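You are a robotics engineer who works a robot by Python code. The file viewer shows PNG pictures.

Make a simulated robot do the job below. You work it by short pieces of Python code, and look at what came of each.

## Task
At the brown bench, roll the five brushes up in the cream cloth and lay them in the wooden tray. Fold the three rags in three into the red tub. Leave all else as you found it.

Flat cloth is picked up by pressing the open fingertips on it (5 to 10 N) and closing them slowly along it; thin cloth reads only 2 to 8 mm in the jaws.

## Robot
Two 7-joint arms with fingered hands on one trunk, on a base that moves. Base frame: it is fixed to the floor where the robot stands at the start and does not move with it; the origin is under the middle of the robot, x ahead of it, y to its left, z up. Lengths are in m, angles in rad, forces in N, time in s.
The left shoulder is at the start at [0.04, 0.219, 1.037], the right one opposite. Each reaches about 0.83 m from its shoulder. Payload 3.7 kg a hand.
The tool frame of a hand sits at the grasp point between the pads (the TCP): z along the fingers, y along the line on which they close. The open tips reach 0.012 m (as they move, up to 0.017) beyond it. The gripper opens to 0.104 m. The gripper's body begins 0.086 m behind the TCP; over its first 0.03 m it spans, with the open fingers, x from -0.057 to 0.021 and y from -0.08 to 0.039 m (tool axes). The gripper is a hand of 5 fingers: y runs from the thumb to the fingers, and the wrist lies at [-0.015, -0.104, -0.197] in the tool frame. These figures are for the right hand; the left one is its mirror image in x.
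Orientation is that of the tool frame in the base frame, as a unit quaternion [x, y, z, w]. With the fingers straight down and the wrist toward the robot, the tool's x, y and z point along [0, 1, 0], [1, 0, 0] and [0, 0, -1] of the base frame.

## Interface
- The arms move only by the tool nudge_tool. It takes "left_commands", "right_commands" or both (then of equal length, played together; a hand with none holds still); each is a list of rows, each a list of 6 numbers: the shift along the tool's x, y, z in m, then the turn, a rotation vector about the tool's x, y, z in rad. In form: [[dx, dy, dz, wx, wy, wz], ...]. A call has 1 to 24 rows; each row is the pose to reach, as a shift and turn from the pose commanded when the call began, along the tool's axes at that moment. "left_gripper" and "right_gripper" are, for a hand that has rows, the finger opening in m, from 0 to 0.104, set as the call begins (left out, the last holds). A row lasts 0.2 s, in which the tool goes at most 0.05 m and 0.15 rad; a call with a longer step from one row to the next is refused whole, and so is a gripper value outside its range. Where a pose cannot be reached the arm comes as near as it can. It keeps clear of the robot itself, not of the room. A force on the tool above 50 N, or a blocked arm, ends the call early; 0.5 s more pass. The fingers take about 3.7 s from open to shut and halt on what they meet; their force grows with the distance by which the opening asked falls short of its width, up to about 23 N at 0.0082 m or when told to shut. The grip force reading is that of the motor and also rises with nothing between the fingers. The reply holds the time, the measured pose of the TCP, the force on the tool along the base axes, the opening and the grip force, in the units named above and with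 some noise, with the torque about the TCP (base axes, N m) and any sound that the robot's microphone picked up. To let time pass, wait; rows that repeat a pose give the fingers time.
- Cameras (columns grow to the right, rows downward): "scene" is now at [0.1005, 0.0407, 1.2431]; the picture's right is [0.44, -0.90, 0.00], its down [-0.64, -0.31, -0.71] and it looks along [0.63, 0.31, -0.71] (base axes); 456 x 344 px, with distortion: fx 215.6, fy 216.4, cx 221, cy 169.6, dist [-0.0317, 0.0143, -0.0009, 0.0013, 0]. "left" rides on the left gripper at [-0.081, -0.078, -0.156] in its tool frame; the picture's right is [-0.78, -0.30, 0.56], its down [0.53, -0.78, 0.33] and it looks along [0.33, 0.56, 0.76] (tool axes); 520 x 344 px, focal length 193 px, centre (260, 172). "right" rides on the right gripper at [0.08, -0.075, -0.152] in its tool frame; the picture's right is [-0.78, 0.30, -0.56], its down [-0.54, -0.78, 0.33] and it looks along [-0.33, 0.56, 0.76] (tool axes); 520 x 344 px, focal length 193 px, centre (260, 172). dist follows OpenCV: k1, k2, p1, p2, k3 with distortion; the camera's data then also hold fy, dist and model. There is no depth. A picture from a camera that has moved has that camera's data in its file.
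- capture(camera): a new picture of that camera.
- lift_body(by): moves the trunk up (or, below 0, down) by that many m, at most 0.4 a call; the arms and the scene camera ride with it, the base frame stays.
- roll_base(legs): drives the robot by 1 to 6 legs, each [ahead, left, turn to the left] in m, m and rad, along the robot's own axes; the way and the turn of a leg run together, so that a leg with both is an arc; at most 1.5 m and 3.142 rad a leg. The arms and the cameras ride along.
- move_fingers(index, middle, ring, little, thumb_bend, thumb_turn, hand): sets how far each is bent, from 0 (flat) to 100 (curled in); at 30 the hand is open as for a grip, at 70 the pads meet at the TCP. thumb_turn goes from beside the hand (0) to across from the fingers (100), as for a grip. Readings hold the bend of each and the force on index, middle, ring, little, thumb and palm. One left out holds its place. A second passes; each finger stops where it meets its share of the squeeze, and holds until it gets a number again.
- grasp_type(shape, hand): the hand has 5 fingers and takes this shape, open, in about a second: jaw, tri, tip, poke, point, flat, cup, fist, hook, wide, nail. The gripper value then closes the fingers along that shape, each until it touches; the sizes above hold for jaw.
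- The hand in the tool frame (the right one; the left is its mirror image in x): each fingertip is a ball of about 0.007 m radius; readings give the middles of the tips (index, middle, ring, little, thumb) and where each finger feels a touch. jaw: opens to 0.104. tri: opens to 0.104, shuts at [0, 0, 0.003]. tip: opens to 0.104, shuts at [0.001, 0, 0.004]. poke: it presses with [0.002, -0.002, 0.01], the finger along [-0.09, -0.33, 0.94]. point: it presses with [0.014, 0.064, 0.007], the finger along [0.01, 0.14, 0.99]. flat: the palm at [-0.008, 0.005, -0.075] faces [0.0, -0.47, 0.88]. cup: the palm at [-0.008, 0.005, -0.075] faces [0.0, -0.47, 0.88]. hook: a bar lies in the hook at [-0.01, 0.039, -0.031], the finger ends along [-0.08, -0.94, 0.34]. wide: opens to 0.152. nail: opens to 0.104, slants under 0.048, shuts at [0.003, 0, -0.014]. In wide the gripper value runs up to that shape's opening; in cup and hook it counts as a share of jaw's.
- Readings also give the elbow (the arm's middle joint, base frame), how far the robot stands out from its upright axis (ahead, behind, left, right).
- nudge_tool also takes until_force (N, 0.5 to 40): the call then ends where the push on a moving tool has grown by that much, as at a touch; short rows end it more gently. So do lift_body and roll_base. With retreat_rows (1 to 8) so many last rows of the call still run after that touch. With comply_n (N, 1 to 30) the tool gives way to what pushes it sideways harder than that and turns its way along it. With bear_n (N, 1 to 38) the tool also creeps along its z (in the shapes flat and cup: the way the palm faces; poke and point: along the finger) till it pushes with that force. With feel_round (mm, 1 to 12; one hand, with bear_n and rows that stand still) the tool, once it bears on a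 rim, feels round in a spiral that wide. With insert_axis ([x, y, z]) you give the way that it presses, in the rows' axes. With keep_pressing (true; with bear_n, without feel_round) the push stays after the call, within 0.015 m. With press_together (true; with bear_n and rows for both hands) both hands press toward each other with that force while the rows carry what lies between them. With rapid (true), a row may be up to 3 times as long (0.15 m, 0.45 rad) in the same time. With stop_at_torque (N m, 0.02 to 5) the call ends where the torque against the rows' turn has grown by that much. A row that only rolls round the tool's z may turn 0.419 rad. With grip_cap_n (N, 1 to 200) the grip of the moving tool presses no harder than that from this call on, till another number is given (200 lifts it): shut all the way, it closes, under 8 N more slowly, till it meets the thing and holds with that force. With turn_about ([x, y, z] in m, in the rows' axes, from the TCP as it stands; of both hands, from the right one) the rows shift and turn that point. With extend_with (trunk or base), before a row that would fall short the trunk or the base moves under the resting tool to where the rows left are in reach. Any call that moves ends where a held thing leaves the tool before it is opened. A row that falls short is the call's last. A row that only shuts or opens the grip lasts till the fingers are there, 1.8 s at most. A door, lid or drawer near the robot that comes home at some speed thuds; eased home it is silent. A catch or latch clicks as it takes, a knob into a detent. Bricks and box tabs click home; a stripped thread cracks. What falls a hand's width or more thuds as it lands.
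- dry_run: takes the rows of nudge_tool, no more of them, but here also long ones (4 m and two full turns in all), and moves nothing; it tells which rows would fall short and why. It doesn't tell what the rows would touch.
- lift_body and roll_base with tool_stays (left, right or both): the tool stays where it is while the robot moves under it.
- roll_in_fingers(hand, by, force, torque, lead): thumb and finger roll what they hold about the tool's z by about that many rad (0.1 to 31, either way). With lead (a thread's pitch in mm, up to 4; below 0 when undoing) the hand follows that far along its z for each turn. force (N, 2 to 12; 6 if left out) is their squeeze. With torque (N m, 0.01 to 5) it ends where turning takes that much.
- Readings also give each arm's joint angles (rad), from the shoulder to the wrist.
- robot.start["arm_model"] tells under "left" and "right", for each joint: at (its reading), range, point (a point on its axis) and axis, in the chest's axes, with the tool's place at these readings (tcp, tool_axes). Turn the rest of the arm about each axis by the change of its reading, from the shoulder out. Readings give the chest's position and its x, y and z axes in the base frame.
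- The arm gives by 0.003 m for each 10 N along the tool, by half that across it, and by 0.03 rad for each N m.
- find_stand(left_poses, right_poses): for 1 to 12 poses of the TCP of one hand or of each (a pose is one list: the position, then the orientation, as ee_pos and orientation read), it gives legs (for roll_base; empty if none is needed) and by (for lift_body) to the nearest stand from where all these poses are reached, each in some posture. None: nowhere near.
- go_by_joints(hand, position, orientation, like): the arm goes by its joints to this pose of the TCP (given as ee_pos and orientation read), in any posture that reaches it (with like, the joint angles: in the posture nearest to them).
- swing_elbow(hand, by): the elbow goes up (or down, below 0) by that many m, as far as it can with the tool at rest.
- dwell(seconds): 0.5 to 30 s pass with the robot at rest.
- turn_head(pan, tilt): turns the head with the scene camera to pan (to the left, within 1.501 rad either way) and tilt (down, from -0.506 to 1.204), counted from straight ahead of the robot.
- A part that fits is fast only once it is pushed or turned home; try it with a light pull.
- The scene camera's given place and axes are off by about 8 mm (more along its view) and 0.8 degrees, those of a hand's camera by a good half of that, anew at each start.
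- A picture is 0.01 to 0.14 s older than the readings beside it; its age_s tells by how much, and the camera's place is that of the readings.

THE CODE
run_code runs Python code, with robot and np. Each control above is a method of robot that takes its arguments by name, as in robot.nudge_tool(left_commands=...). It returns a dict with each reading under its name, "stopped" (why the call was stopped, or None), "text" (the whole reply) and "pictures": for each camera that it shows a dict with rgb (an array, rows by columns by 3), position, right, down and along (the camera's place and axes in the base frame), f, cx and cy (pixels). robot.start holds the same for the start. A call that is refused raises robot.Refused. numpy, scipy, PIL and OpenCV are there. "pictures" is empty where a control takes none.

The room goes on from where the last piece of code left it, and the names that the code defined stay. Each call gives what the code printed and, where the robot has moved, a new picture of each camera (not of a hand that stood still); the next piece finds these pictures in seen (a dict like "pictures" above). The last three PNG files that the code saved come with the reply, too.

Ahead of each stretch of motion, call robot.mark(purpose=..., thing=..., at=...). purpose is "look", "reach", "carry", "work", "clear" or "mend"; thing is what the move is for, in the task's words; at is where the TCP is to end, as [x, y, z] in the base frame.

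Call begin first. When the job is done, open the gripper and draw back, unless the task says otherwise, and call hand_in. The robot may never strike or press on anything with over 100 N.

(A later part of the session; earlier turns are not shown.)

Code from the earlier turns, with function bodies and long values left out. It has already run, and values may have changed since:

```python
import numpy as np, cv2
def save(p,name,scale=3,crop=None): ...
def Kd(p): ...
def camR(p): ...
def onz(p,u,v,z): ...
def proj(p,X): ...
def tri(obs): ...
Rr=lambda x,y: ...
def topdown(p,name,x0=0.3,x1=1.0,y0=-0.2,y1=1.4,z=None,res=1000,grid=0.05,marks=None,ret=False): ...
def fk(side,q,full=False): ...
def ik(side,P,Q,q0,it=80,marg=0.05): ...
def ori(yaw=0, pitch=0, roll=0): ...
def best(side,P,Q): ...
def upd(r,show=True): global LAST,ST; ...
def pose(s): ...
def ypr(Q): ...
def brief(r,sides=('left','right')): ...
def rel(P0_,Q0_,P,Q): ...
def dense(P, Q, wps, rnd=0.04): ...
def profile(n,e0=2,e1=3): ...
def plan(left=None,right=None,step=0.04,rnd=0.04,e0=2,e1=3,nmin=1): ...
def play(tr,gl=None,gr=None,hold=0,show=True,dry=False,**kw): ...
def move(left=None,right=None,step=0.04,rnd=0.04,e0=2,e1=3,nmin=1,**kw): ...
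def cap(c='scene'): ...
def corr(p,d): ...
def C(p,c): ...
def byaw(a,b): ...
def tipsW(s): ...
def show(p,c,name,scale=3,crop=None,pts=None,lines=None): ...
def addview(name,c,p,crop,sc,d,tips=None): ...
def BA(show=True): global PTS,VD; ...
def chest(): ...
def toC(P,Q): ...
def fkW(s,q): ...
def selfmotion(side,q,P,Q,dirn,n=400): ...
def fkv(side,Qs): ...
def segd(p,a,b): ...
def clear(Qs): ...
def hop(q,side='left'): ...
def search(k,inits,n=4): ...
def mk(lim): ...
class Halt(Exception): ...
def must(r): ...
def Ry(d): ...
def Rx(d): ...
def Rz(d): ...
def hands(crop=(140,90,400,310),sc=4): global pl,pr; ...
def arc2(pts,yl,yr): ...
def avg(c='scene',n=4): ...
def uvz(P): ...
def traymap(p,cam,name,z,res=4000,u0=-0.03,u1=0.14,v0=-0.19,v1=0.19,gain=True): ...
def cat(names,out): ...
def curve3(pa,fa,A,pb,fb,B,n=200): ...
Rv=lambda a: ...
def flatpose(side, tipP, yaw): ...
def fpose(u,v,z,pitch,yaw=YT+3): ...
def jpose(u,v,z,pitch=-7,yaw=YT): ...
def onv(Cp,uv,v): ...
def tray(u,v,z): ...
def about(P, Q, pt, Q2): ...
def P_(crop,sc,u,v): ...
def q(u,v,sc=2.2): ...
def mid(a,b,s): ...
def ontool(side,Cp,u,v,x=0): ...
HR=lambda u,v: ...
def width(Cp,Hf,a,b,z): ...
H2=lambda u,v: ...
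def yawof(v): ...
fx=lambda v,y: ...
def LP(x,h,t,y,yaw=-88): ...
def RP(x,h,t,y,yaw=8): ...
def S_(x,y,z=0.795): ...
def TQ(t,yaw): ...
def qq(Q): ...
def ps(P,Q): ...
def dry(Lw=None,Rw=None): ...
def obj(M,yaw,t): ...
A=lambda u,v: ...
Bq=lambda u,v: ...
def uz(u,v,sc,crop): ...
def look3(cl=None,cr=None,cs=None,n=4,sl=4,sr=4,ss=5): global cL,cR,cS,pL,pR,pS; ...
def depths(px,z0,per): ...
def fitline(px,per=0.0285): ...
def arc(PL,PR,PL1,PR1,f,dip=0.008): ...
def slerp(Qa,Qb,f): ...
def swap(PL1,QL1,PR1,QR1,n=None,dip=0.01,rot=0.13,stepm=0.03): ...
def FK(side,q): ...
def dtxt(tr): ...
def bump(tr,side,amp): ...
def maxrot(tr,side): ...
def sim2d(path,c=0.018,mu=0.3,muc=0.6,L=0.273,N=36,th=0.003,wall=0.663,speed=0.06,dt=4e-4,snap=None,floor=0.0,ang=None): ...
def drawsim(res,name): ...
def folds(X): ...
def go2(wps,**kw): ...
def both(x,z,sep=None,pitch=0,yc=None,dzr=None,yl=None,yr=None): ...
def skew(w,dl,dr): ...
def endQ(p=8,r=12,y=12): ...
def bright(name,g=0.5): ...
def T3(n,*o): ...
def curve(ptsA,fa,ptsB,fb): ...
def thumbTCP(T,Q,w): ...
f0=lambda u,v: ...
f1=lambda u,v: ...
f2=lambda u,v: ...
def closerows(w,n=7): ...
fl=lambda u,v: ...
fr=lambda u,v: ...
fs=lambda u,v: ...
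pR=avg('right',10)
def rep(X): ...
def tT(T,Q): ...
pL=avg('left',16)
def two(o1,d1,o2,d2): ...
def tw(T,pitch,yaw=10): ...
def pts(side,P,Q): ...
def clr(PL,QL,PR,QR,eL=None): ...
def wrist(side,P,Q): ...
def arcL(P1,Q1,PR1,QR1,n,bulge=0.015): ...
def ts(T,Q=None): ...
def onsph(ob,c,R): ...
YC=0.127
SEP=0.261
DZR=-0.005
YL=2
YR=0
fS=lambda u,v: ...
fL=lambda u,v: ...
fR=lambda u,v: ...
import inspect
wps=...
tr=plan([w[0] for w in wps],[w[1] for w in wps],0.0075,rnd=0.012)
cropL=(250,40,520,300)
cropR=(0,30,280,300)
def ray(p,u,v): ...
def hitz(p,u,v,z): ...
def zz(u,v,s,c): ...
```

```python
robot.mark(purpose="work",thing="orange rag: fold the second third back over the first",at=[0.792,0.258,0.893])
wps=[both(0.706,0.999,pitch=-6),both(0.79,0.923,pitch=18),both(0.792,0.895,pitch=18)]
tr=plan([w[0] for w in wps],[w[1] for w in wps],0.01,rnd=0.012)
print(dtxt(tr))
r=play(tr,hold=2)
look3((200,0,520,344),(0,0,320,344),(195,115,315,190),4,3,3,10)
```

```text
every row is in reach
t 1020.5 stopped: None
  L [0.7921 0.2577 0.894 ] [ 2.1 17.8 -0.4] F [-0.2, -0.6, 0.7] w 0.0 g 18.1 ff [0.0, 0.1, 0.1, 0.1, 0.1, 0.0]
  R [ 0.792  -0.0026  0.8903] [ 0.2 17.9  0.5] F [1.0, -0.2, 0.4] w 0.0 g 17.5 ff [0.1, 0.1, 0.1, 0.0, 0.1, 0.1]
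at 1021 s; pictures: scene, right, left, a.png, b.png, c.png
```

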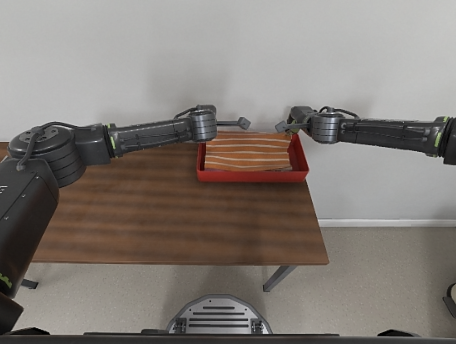

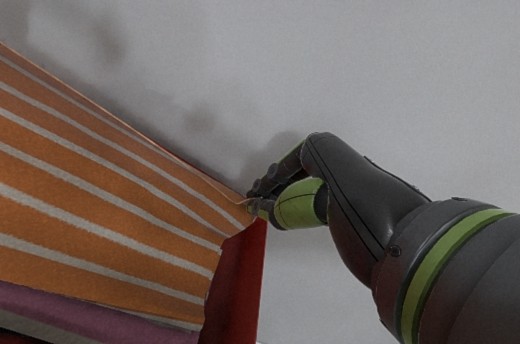

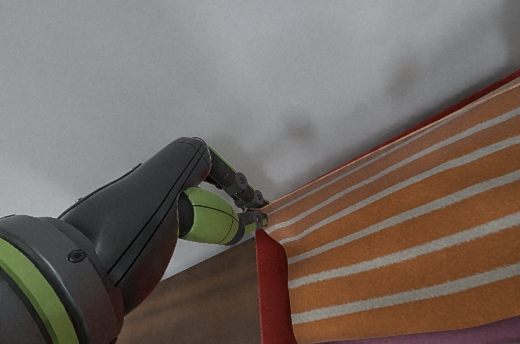

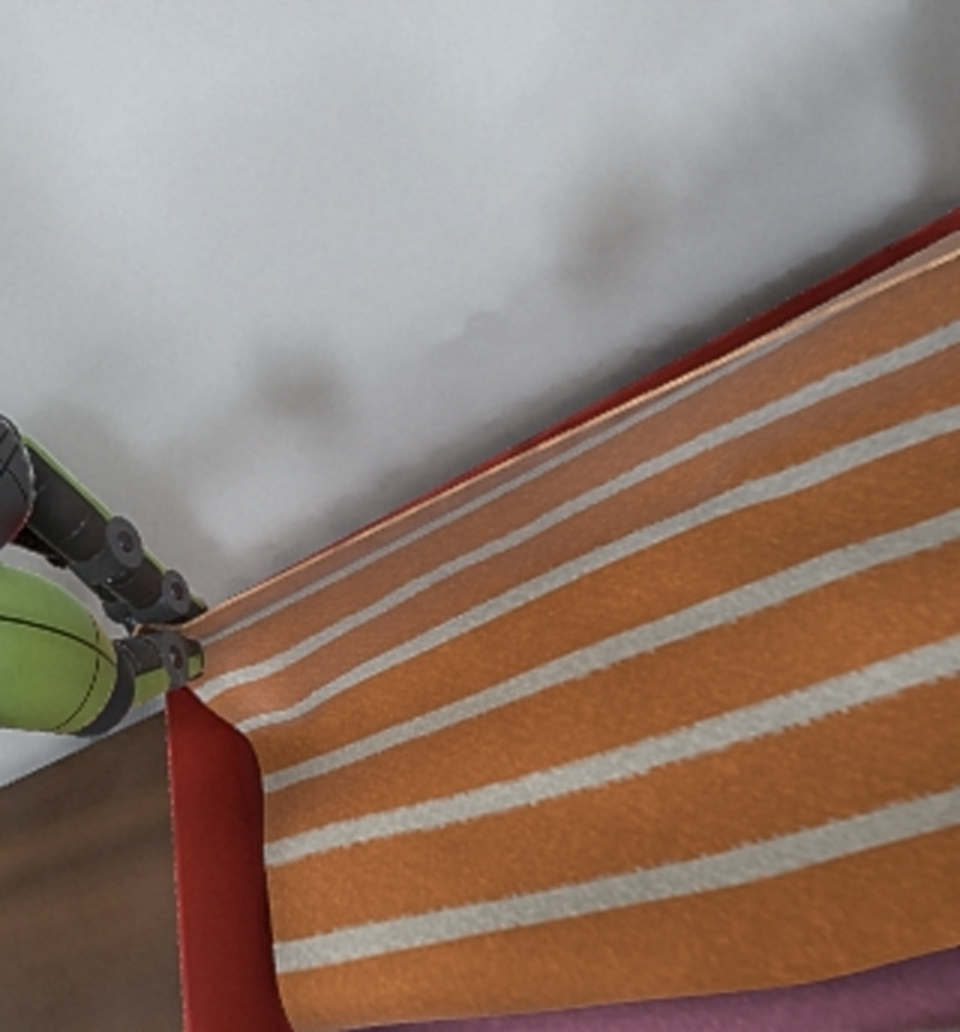

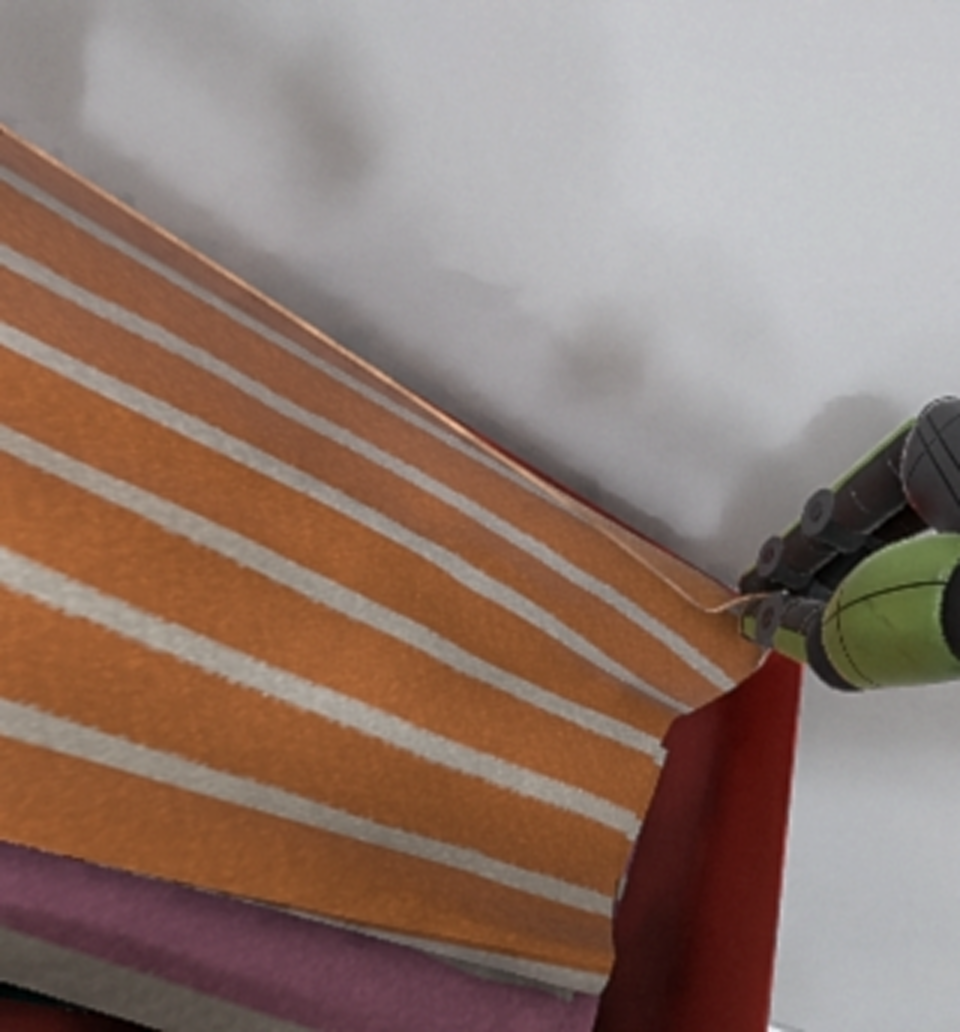

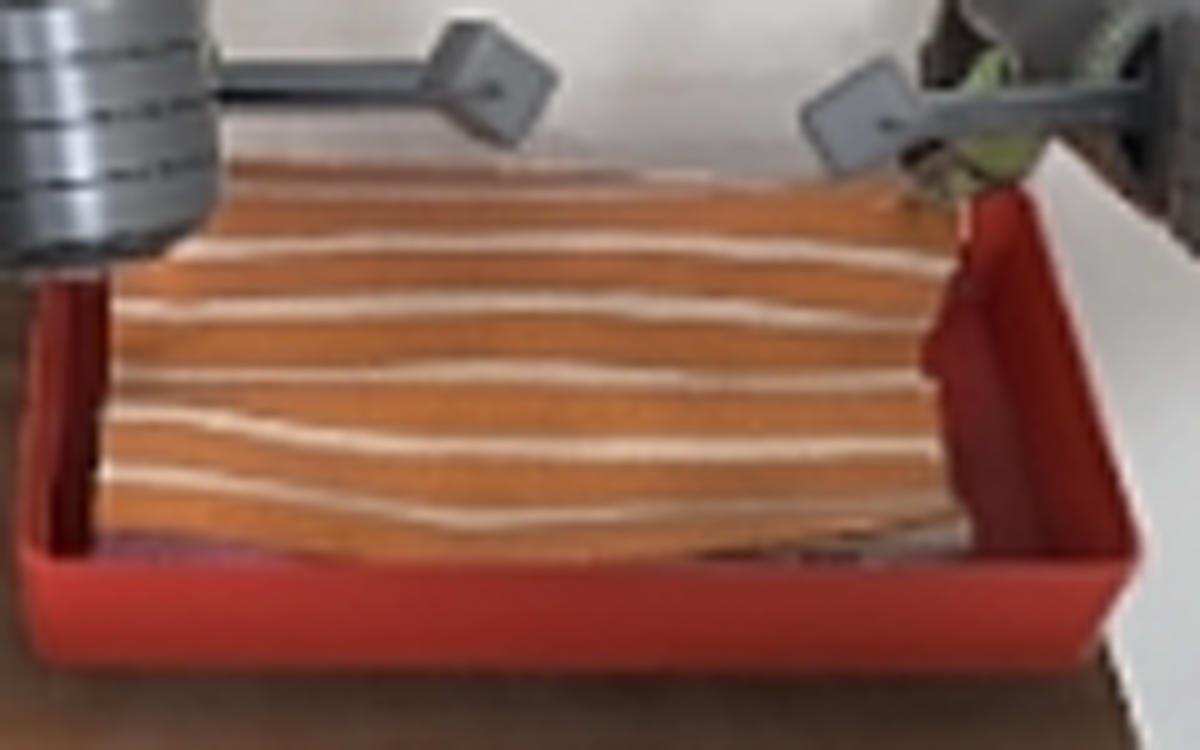

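```python
cropL=(200,0,520,344); cropR=(0,0,320,344)
for z in (0.805,0.815):
  print('z',z)
  for nm,(u,v) in dict(s3L=(240,728),s4L=(264,783),s5L=(266,856),s6L=(276,957),foldL=(295,1028),foldM=(700,995),foldM2=(955,945),s6M=(955,805),s5M=(955,652),s4M=(955,522),s3M=(955,420)).items():
    print('L',nm,np.round(hitz(pL,*zz(u,v,3,cropL),z),3))
  for nm,(u,v) in dict(s3R=(688,710),s4R=(665,752),s5R=(637,829),s6R=(612,905),foldR=(603,993),foldM=(250,897),foldM2=(2,843),s6M=(2,717),s5M=(2,565),s4M=(2,440)).items():
    print('R',nm,np.round(hitz(pR,*zz(u,v,3,cropR),z),3))
```

```text
z 0.805
L s3L [0.805 0.294 0.805]
L s4L [0.778 0.287 0.805]
L s5L [0.752 0.292 0.805]
L s6L [0.721 0.295 0.805]
L foldL [0.702 0.293 0.805]
L foldM [0.692 0.183 0.805]
L foldM2 [0.692 0.135 0.805]
L s6M [0.714 0.116 0.805]
L s5M [0.743 0.092 0.805]
L s4M [0.772 0.067 0.805]
L s3M [0.799 0.044 0.805]
R s3R [ 0.806 -0.017  0.805]
R s4R [ 0.785 -0.012  0.805]
R s5R [ 0.755 -0.01   0.805]
R s6R [ 0.731 -0.009  0.805]
R foldR [ 0.71  -0.014  0.805]
R foldM [0.708 0.082 0.805]
R foldM2 [0.705 0.128 0.805]
R s6M [0.726 0.148 0.805]
R s5M [0.756 0.175 0.805]
R s4M [0.785 0.203 0.805]
z 0.815
L s3L [0.799 0.288 0.815]
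L s4L [0.773 0.282 0.815]
L s5L [0.748 0.287 0.815]
L s6L [0.719 0.29  0.815]
L foldL [0.701 0.287 0.815]
L foldM [0.691 0.183 0.815]
L foldM2 [0.691 0.137 0.815]
L s6M [0.712 0.119 0.815]
L s5M [0.74  0.096 0.815]
L s4M [0.767 0.072 0.815]
L s3M [0.793 0.05  0.815]
R s3R [ 0.8   -0.013  0.815]
R s4R [ 0.78  -0.008  0.815]
R s5R [ 0.751 -0.006  0.815]
R s6R [ 0.729 -0.005  0.815]
R foldR [ 0.708 -0.01   0.815]
R foldM [0.707 0.082 0.815]
R foldM2 [0.704 0.126 0.815]
R s6M [0.724 0.144 0.815]
R s5M [0.752 0.171 0.815]
R s4M [0.78  0.197 0.815]
at 1021 s; pictures: none, as the robot has not moved
```

```python
robot.mark(purpose="work",thing="orange rag: fold the last third over",at=[0.716,0.258,0.853])
wps=[both(0.753,0.878,pitch=15),both(0.716,0.854,pitch=20)]
tr=plan([w[0] for w in wps],[w[1] for w in wps],0.008,rnd=0.02)
print(dtxt(tr))
r=play(tr,hold=2)
look3((200,0,520,344),(0,0,320,344),(195,115,315,190),4,3,3,10)
```

```text
every row is in reach
t 1023.6 stopped: None
  L [0.7156 0.2574 0.8543] [ 1.7 19.8 -0.9] F [0.0, -1.0, 0.5] w 0.0 g 18.1 ff [0.0, 0.0, 0.1, 0.0, 0.0, 0.1]
  R [ 0.7159 -0.0039  0.8491] [ 0.  19.8 -0.4] F [0.6, 0.1, 0.4] w 0.0 g 18.1 ff [0.1, 0.0, 0.0, 0.0, 0.0, 0.0]
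at 1024 s; pictures: scene, right, left, a.png, b.png, c.png
```

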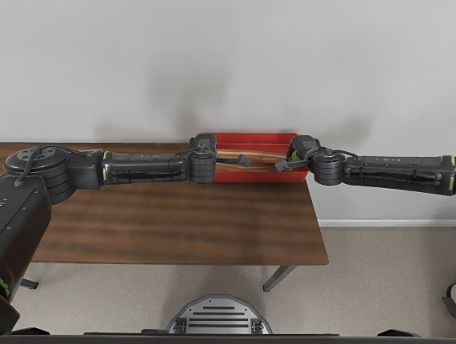

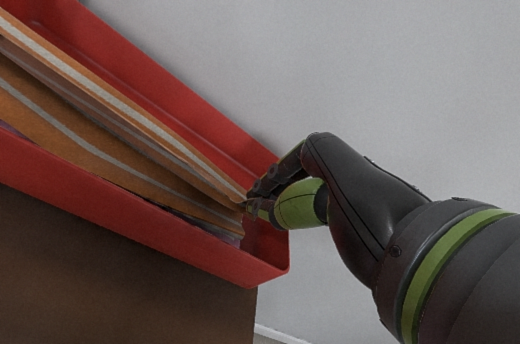

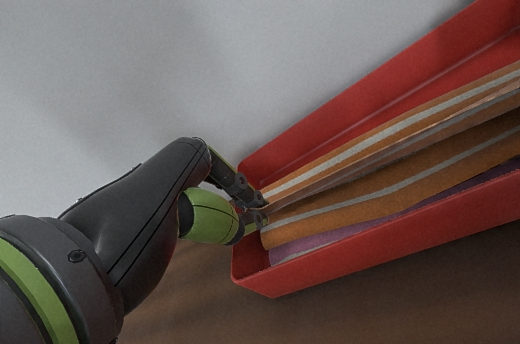

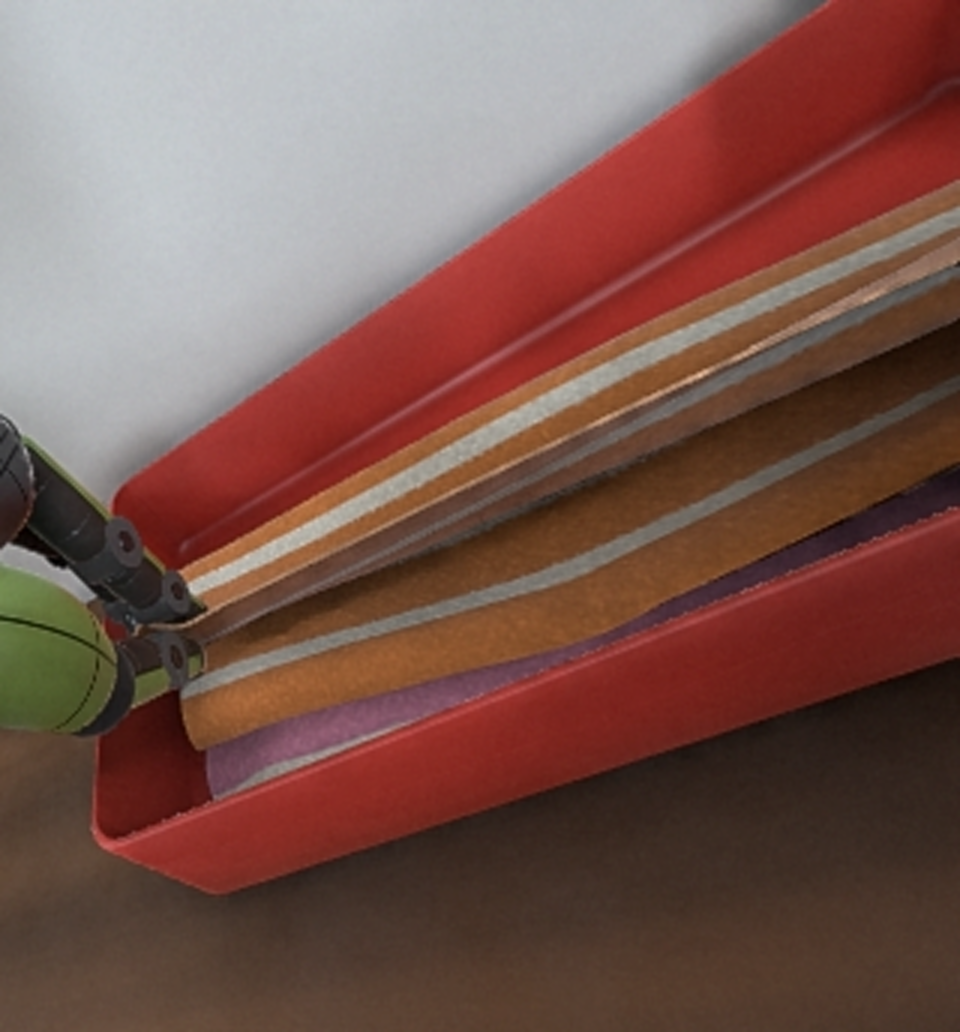

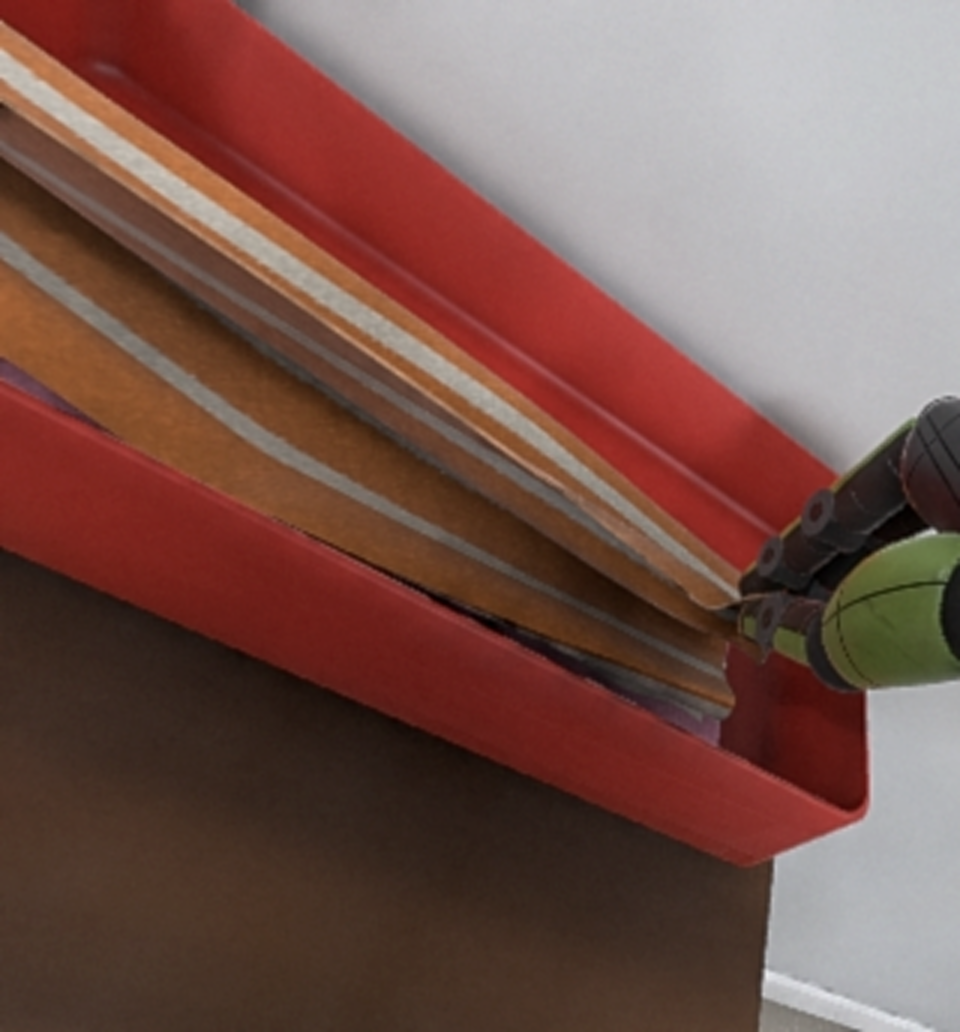

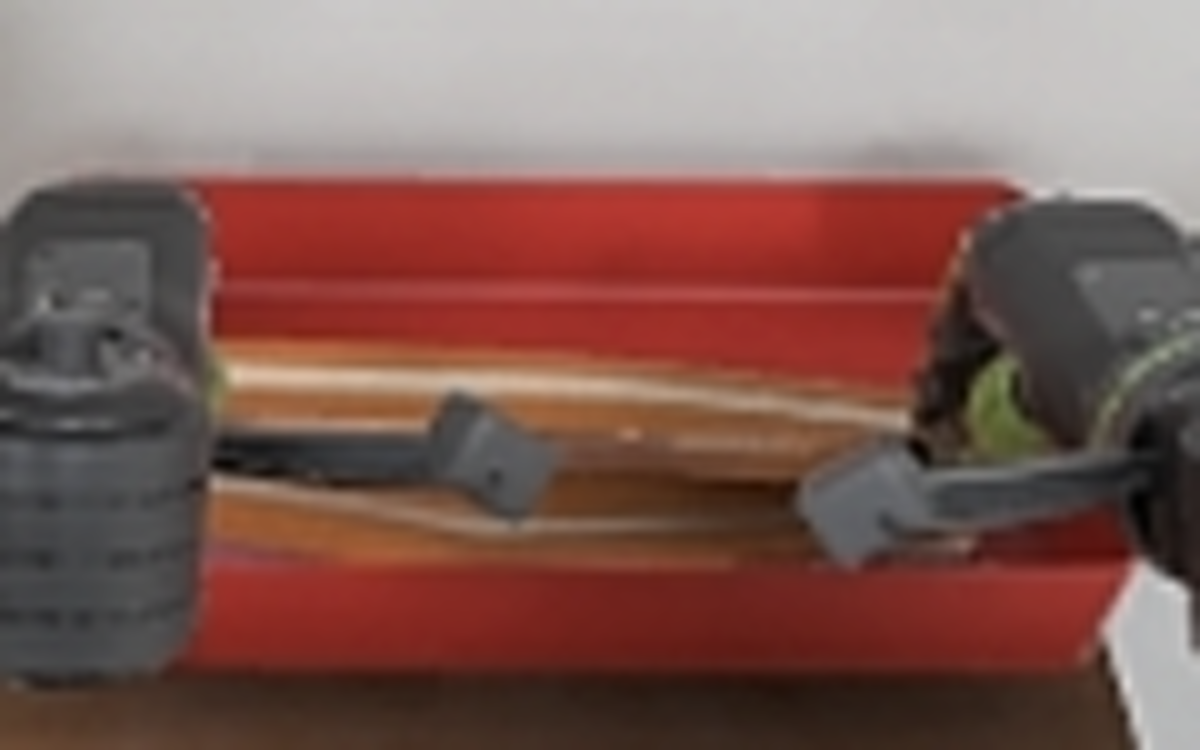

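```python
cropL=(200,0,520,344); cropR=(0,0,320,344)
print(pL['position'],pR['position'])
for z in (0.805,0.815,0.825):
  print('z',z)
  for nm,(u,v) in dict(farfold1=(300,503),farfold2=(600,345),farfold3=(950,185),s3a=(300,535),s3b=(600,378),s3c=(950,220),under1=(300,608),under2=(600,468),under3=(950,322),near1=(205,748),near2=(600,636),near3=(950,465)).items():
    print('L',nm,np.round(hitz(pL,*zz(u,v,3,cropL),z),3))
  for nm,(u,v) in dict(farfold1=(700,560),farfold2=(400,300),farfold3=(5,22),s3a=(700,572),s3b=(400,332),s3c=(5,65),under1=(700,635),under2=(400,440),under3=(5,160)).items():
    print('R',nm,np.round(hitz(pR,*zz(u,v,3,cropR),z),3))
```

```text
[0.5923 0.1735 0.9761] [0.5942 0.0768 0.9664]
z 0.805
L farfold1 [0.798 0.221 0.805]
L farfold2 [0.786 0.095 0.805]
L farfold3 [0.769 0.008 0.805]
L s3a [0.779 0.226 0.805]
L s3b [0.771 0.104 0.805]
L s3c [0.757 0.018 0.805]
L under1 [0.743 0.235 0.805]
L under2 [0.736 0.126 0.805]
L under3 [0.726 0.046 0.805]
L near1 [0.704 0.287 0.805]
L near2 [0.685 0.156 0.805]
L near3 [0.69  0.076 0.805]
R farfold1 [0.772 0.01  0.805]
R farfold2 [0.807 0.159 0.805]
R farfold3 [0.813 0.289 0.805]
R s3a [0.766 0.009 0.805]
R s3b [0.791 0.15  0.805]
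R s3c [0.795 0.272 0.805]
R under1 [0.736 0.002 0.805]
R under2 [0.745 0.122 0.805]
R under3 [0.76  0.24  0.805]
z 0.815
L farfold1 [0.786 0.218 0.815]
L farfold2 [0.775 0.1   0.815]
L farfold3 [0.759 0.018 0.815]
L s3a [0.768 0.223 0.815]
L s3b [0.761 0.108 0.815]
L s3c [0.747 0.028 0.815]
L under1 [0.734 0.232 0.815]
L under2 [0.727 0.129 0.815]
L under3 [0.718 0.053 0.815]
L near1 [0.698 0.28  0.815]
L near2 [0.68  0.157 0.815]
L near3 [0.684 0.082 0.815]
R farfold1 [0.761 0.015 0.815]
R farfold2 [0.794 0.154 0.815]
R farfold3 [0.8   0.276 0.815]
R s3a [0.755 0.013 0.815]
R s3b [0.778 0.145 0.815]
R s3c [0.783 0.26  0.815]
R under1 [0.727 0.006 0.815]
R under2 [0.735 0.119 0.815]
R under3 [0.75  0.23  0.815]
z 0.825
L farfold1 [0.774 0.215 0.825]
L farfold2 [0.764 0.105 0.825]
L farfold3 [0.748 0.027 0.825]
L s3a [0.757 0.22  0.825]
L s3b [0.75  0.112 0.825]
L s3c [0.737 0.037 0.825]
L under1 [0.725 0.228 0.825]
L under2 [0.719 0.131 0.825]
L under3 [0.71  0.061 0.825]
L near1 [0.691 0.274 0.825]
L near2 [0.674 0.158 0.825]
L near3 [0.679 0.088 0.825]
R farfold1 [0.75  0.019 0.825]
R farfold2 [0.78  0.149 0.825]
R farfold3 [0.786 0.263 0.825]
R s3a [0.744 0.017 0.825]
R s3b [0.766 0.141 0.825]
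R s3c [0.77  0.248 0.825]
R under1 [0.719 0.011 0.825]
R under2 [0.726 0.116 0.825]
R under3 [0.74  0.22  0.825]
at 1024 s; pictures: none, as the robot has not moved
```

```python
robot.mark(purpose="clear",thing="orange rag: let go of its hem",at=[0.712,0.258,0.859])
rows=[[0,-0.002*min((i+1)/4,1),-0.006*min((i+1)/5,1),0,0,0] for i in range(7)]
r=robot.nudge_tool(left_commands=rows,right_commands=rows,left_gripper=0.028,right_gripper=0.028)
upd(r)
print(r['stopped']); print(pose('left')[0],pose('right')[0])
look3((200,0,520,344),(0,0,320,344),(195,115,315,190),4,3,3,10)
```

```text
t 1025.1 stopped: None
  L [0.7117 0.2573 0.8592] [ 1.8 19.8 -0.7] F [-0.3, 0.1, 0.8] w 0.0294 g 0.0 ff [0.1, 0.1, 0.0, 0.0, 0.1, 0.1]
  R [ 0.7124 -0.0039  0.8535] [-0.  20.  -0.6] F [1.0, -1.1, 0.2] w 0.0288 g 0.1 ff [0.0, 0.1, 0.1, 0.0, 0.0, 0.0]
None
[0.7117 0.2573 0.8592] [ 0.7124 -0.0039  0.8535]
at 1025 s; pictures: scene, right, left, a.png, b.png, c.png
```

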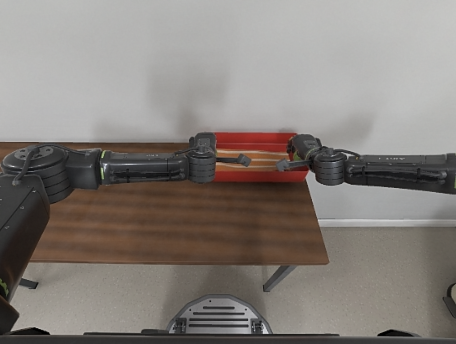

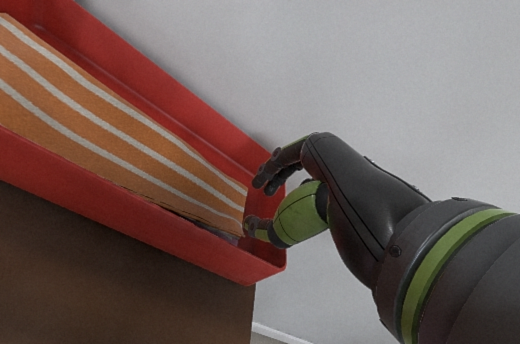

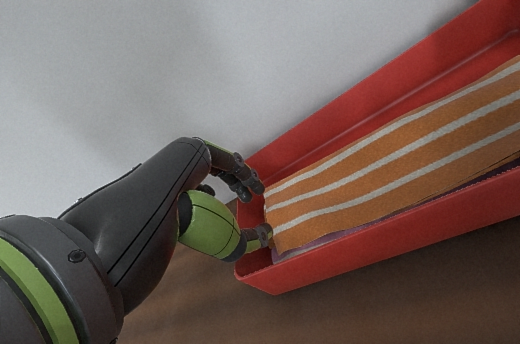

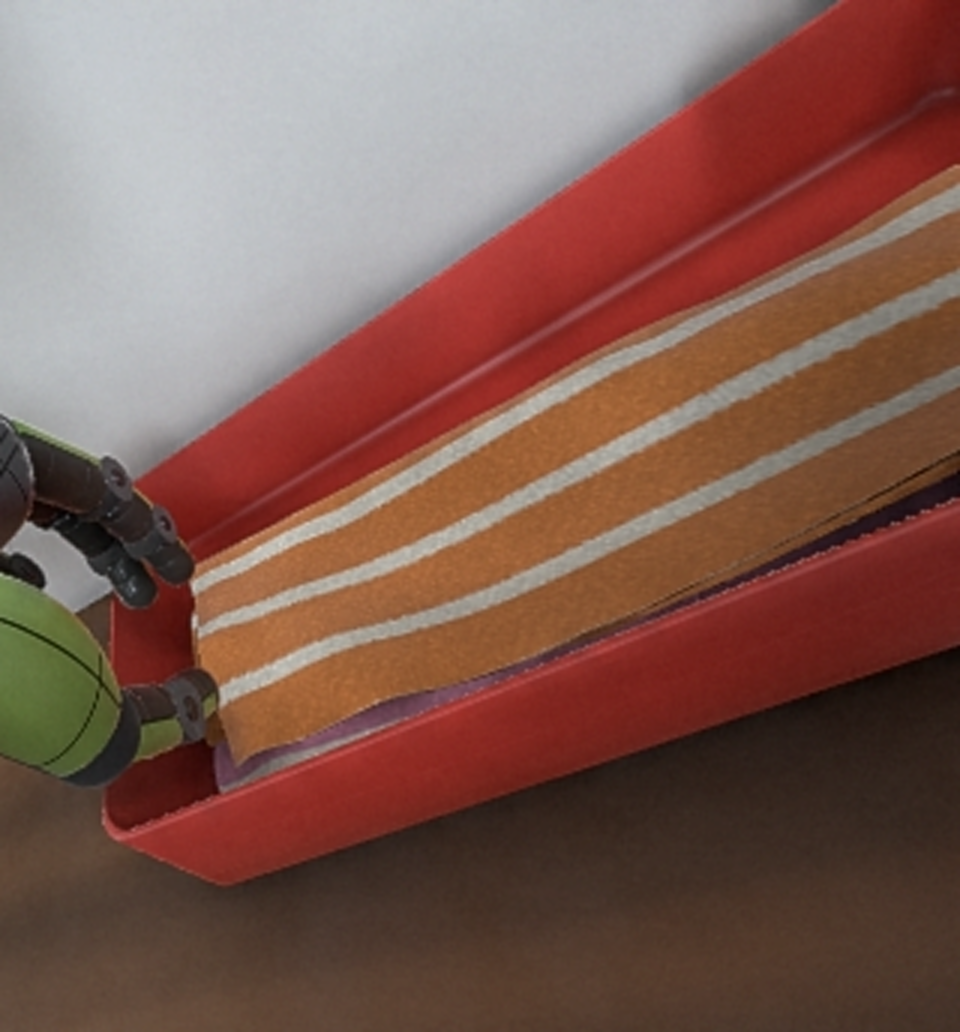

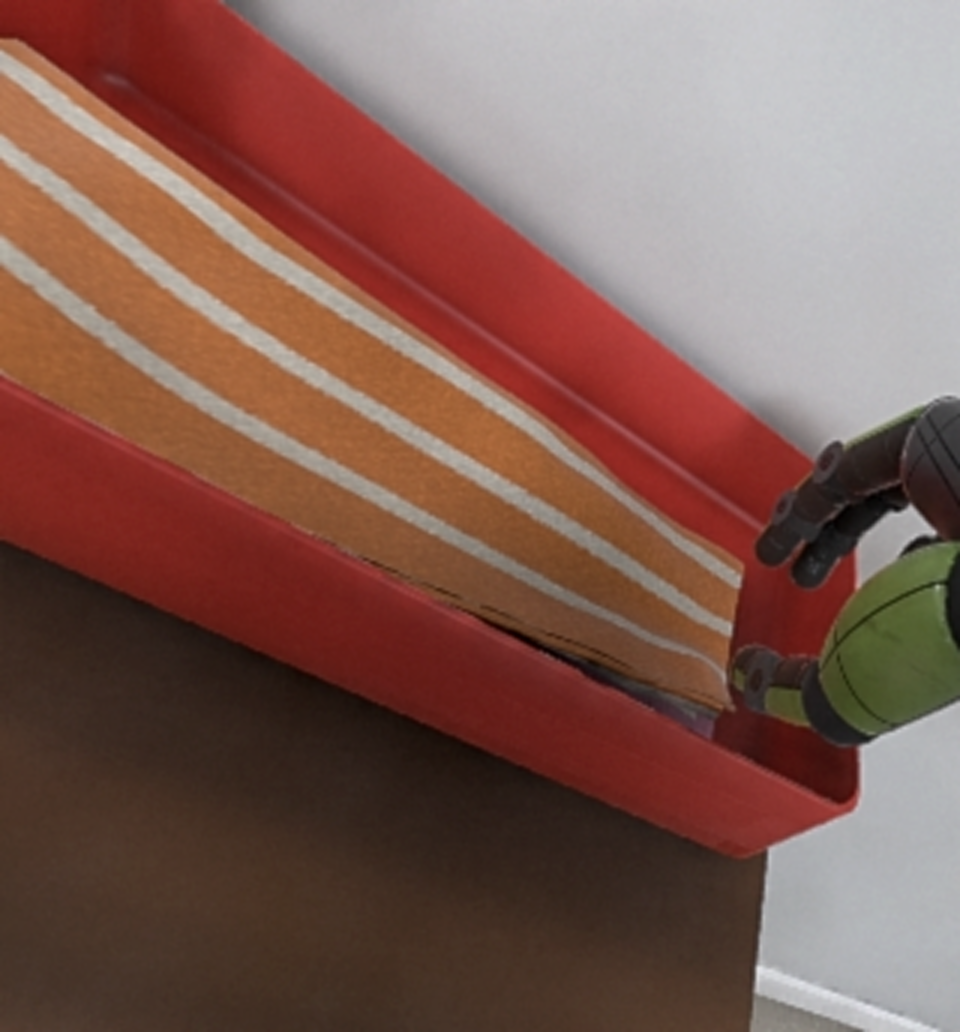

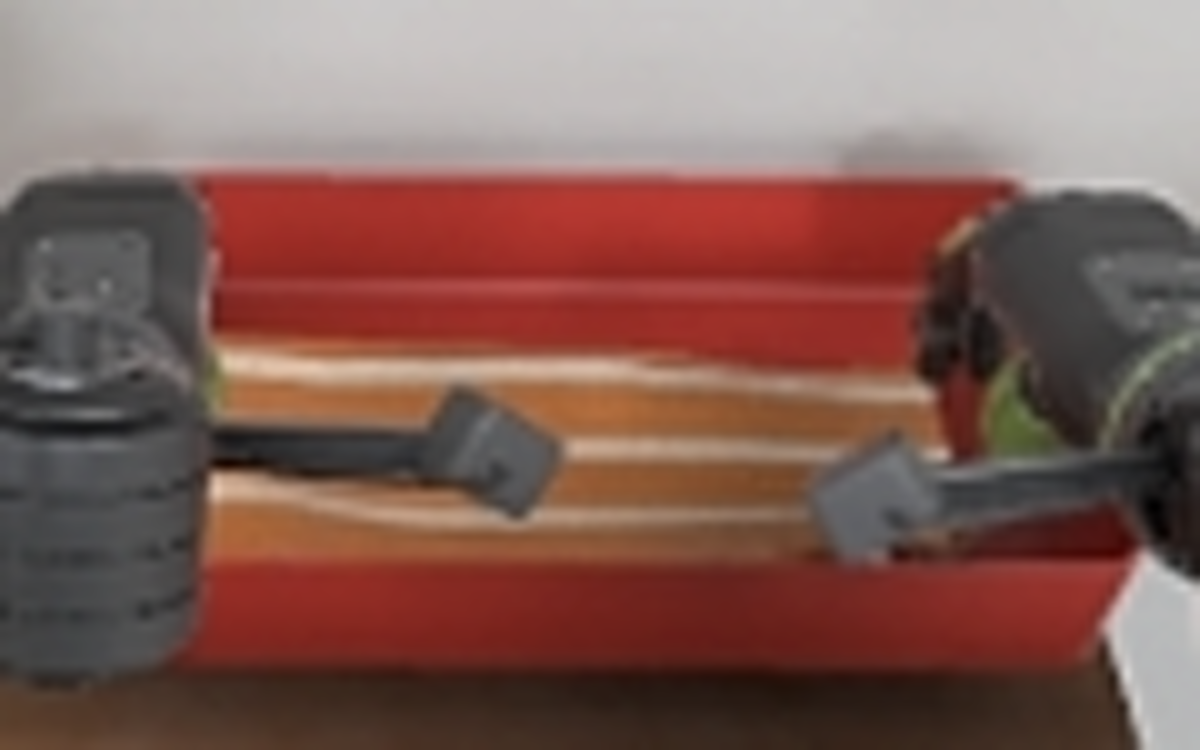

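```python
robot.mark(purpose="clear",thing="red tub with the three rags",at=[0.69,0.258,0.97])
wps=[both(0.708,0.89,pitch=20),both(0.69,0.97,pitch=4)]
tr=plan([w[0] for w in wps],[w[1] for w in wps],0.02,rnd=0.02)
print(dtxt(tr))
r=play(tr,gl=0.06,gr=0.06,hold=1)
look3((240,20,520,320),(0,20,280,320),(195,115,315,190),4,4,4,10)
```

```text
every row is in reach
t 1027.0 stopped: None
  L [0.6891 0.258  0.9692] [ 2.   4.2 -0.2] F [-0.2, 0.5, 0.5] w 0.0582 g 0.1 ff [0.1, 0.0, 0.0, 0.0, 0.0, 0.0]
  R [ 0.6896 -0.0029  0.9658] [0.1 4.2 0.5] F [0.5, -1.0, 0.3] w 0.0596 g 0.1 ff [0.1, 0.0, 0.0, 0.0, 0.0, 0.1]
at 1027 s; pictures: scene, right, left, a.png, b.png, c.png
```

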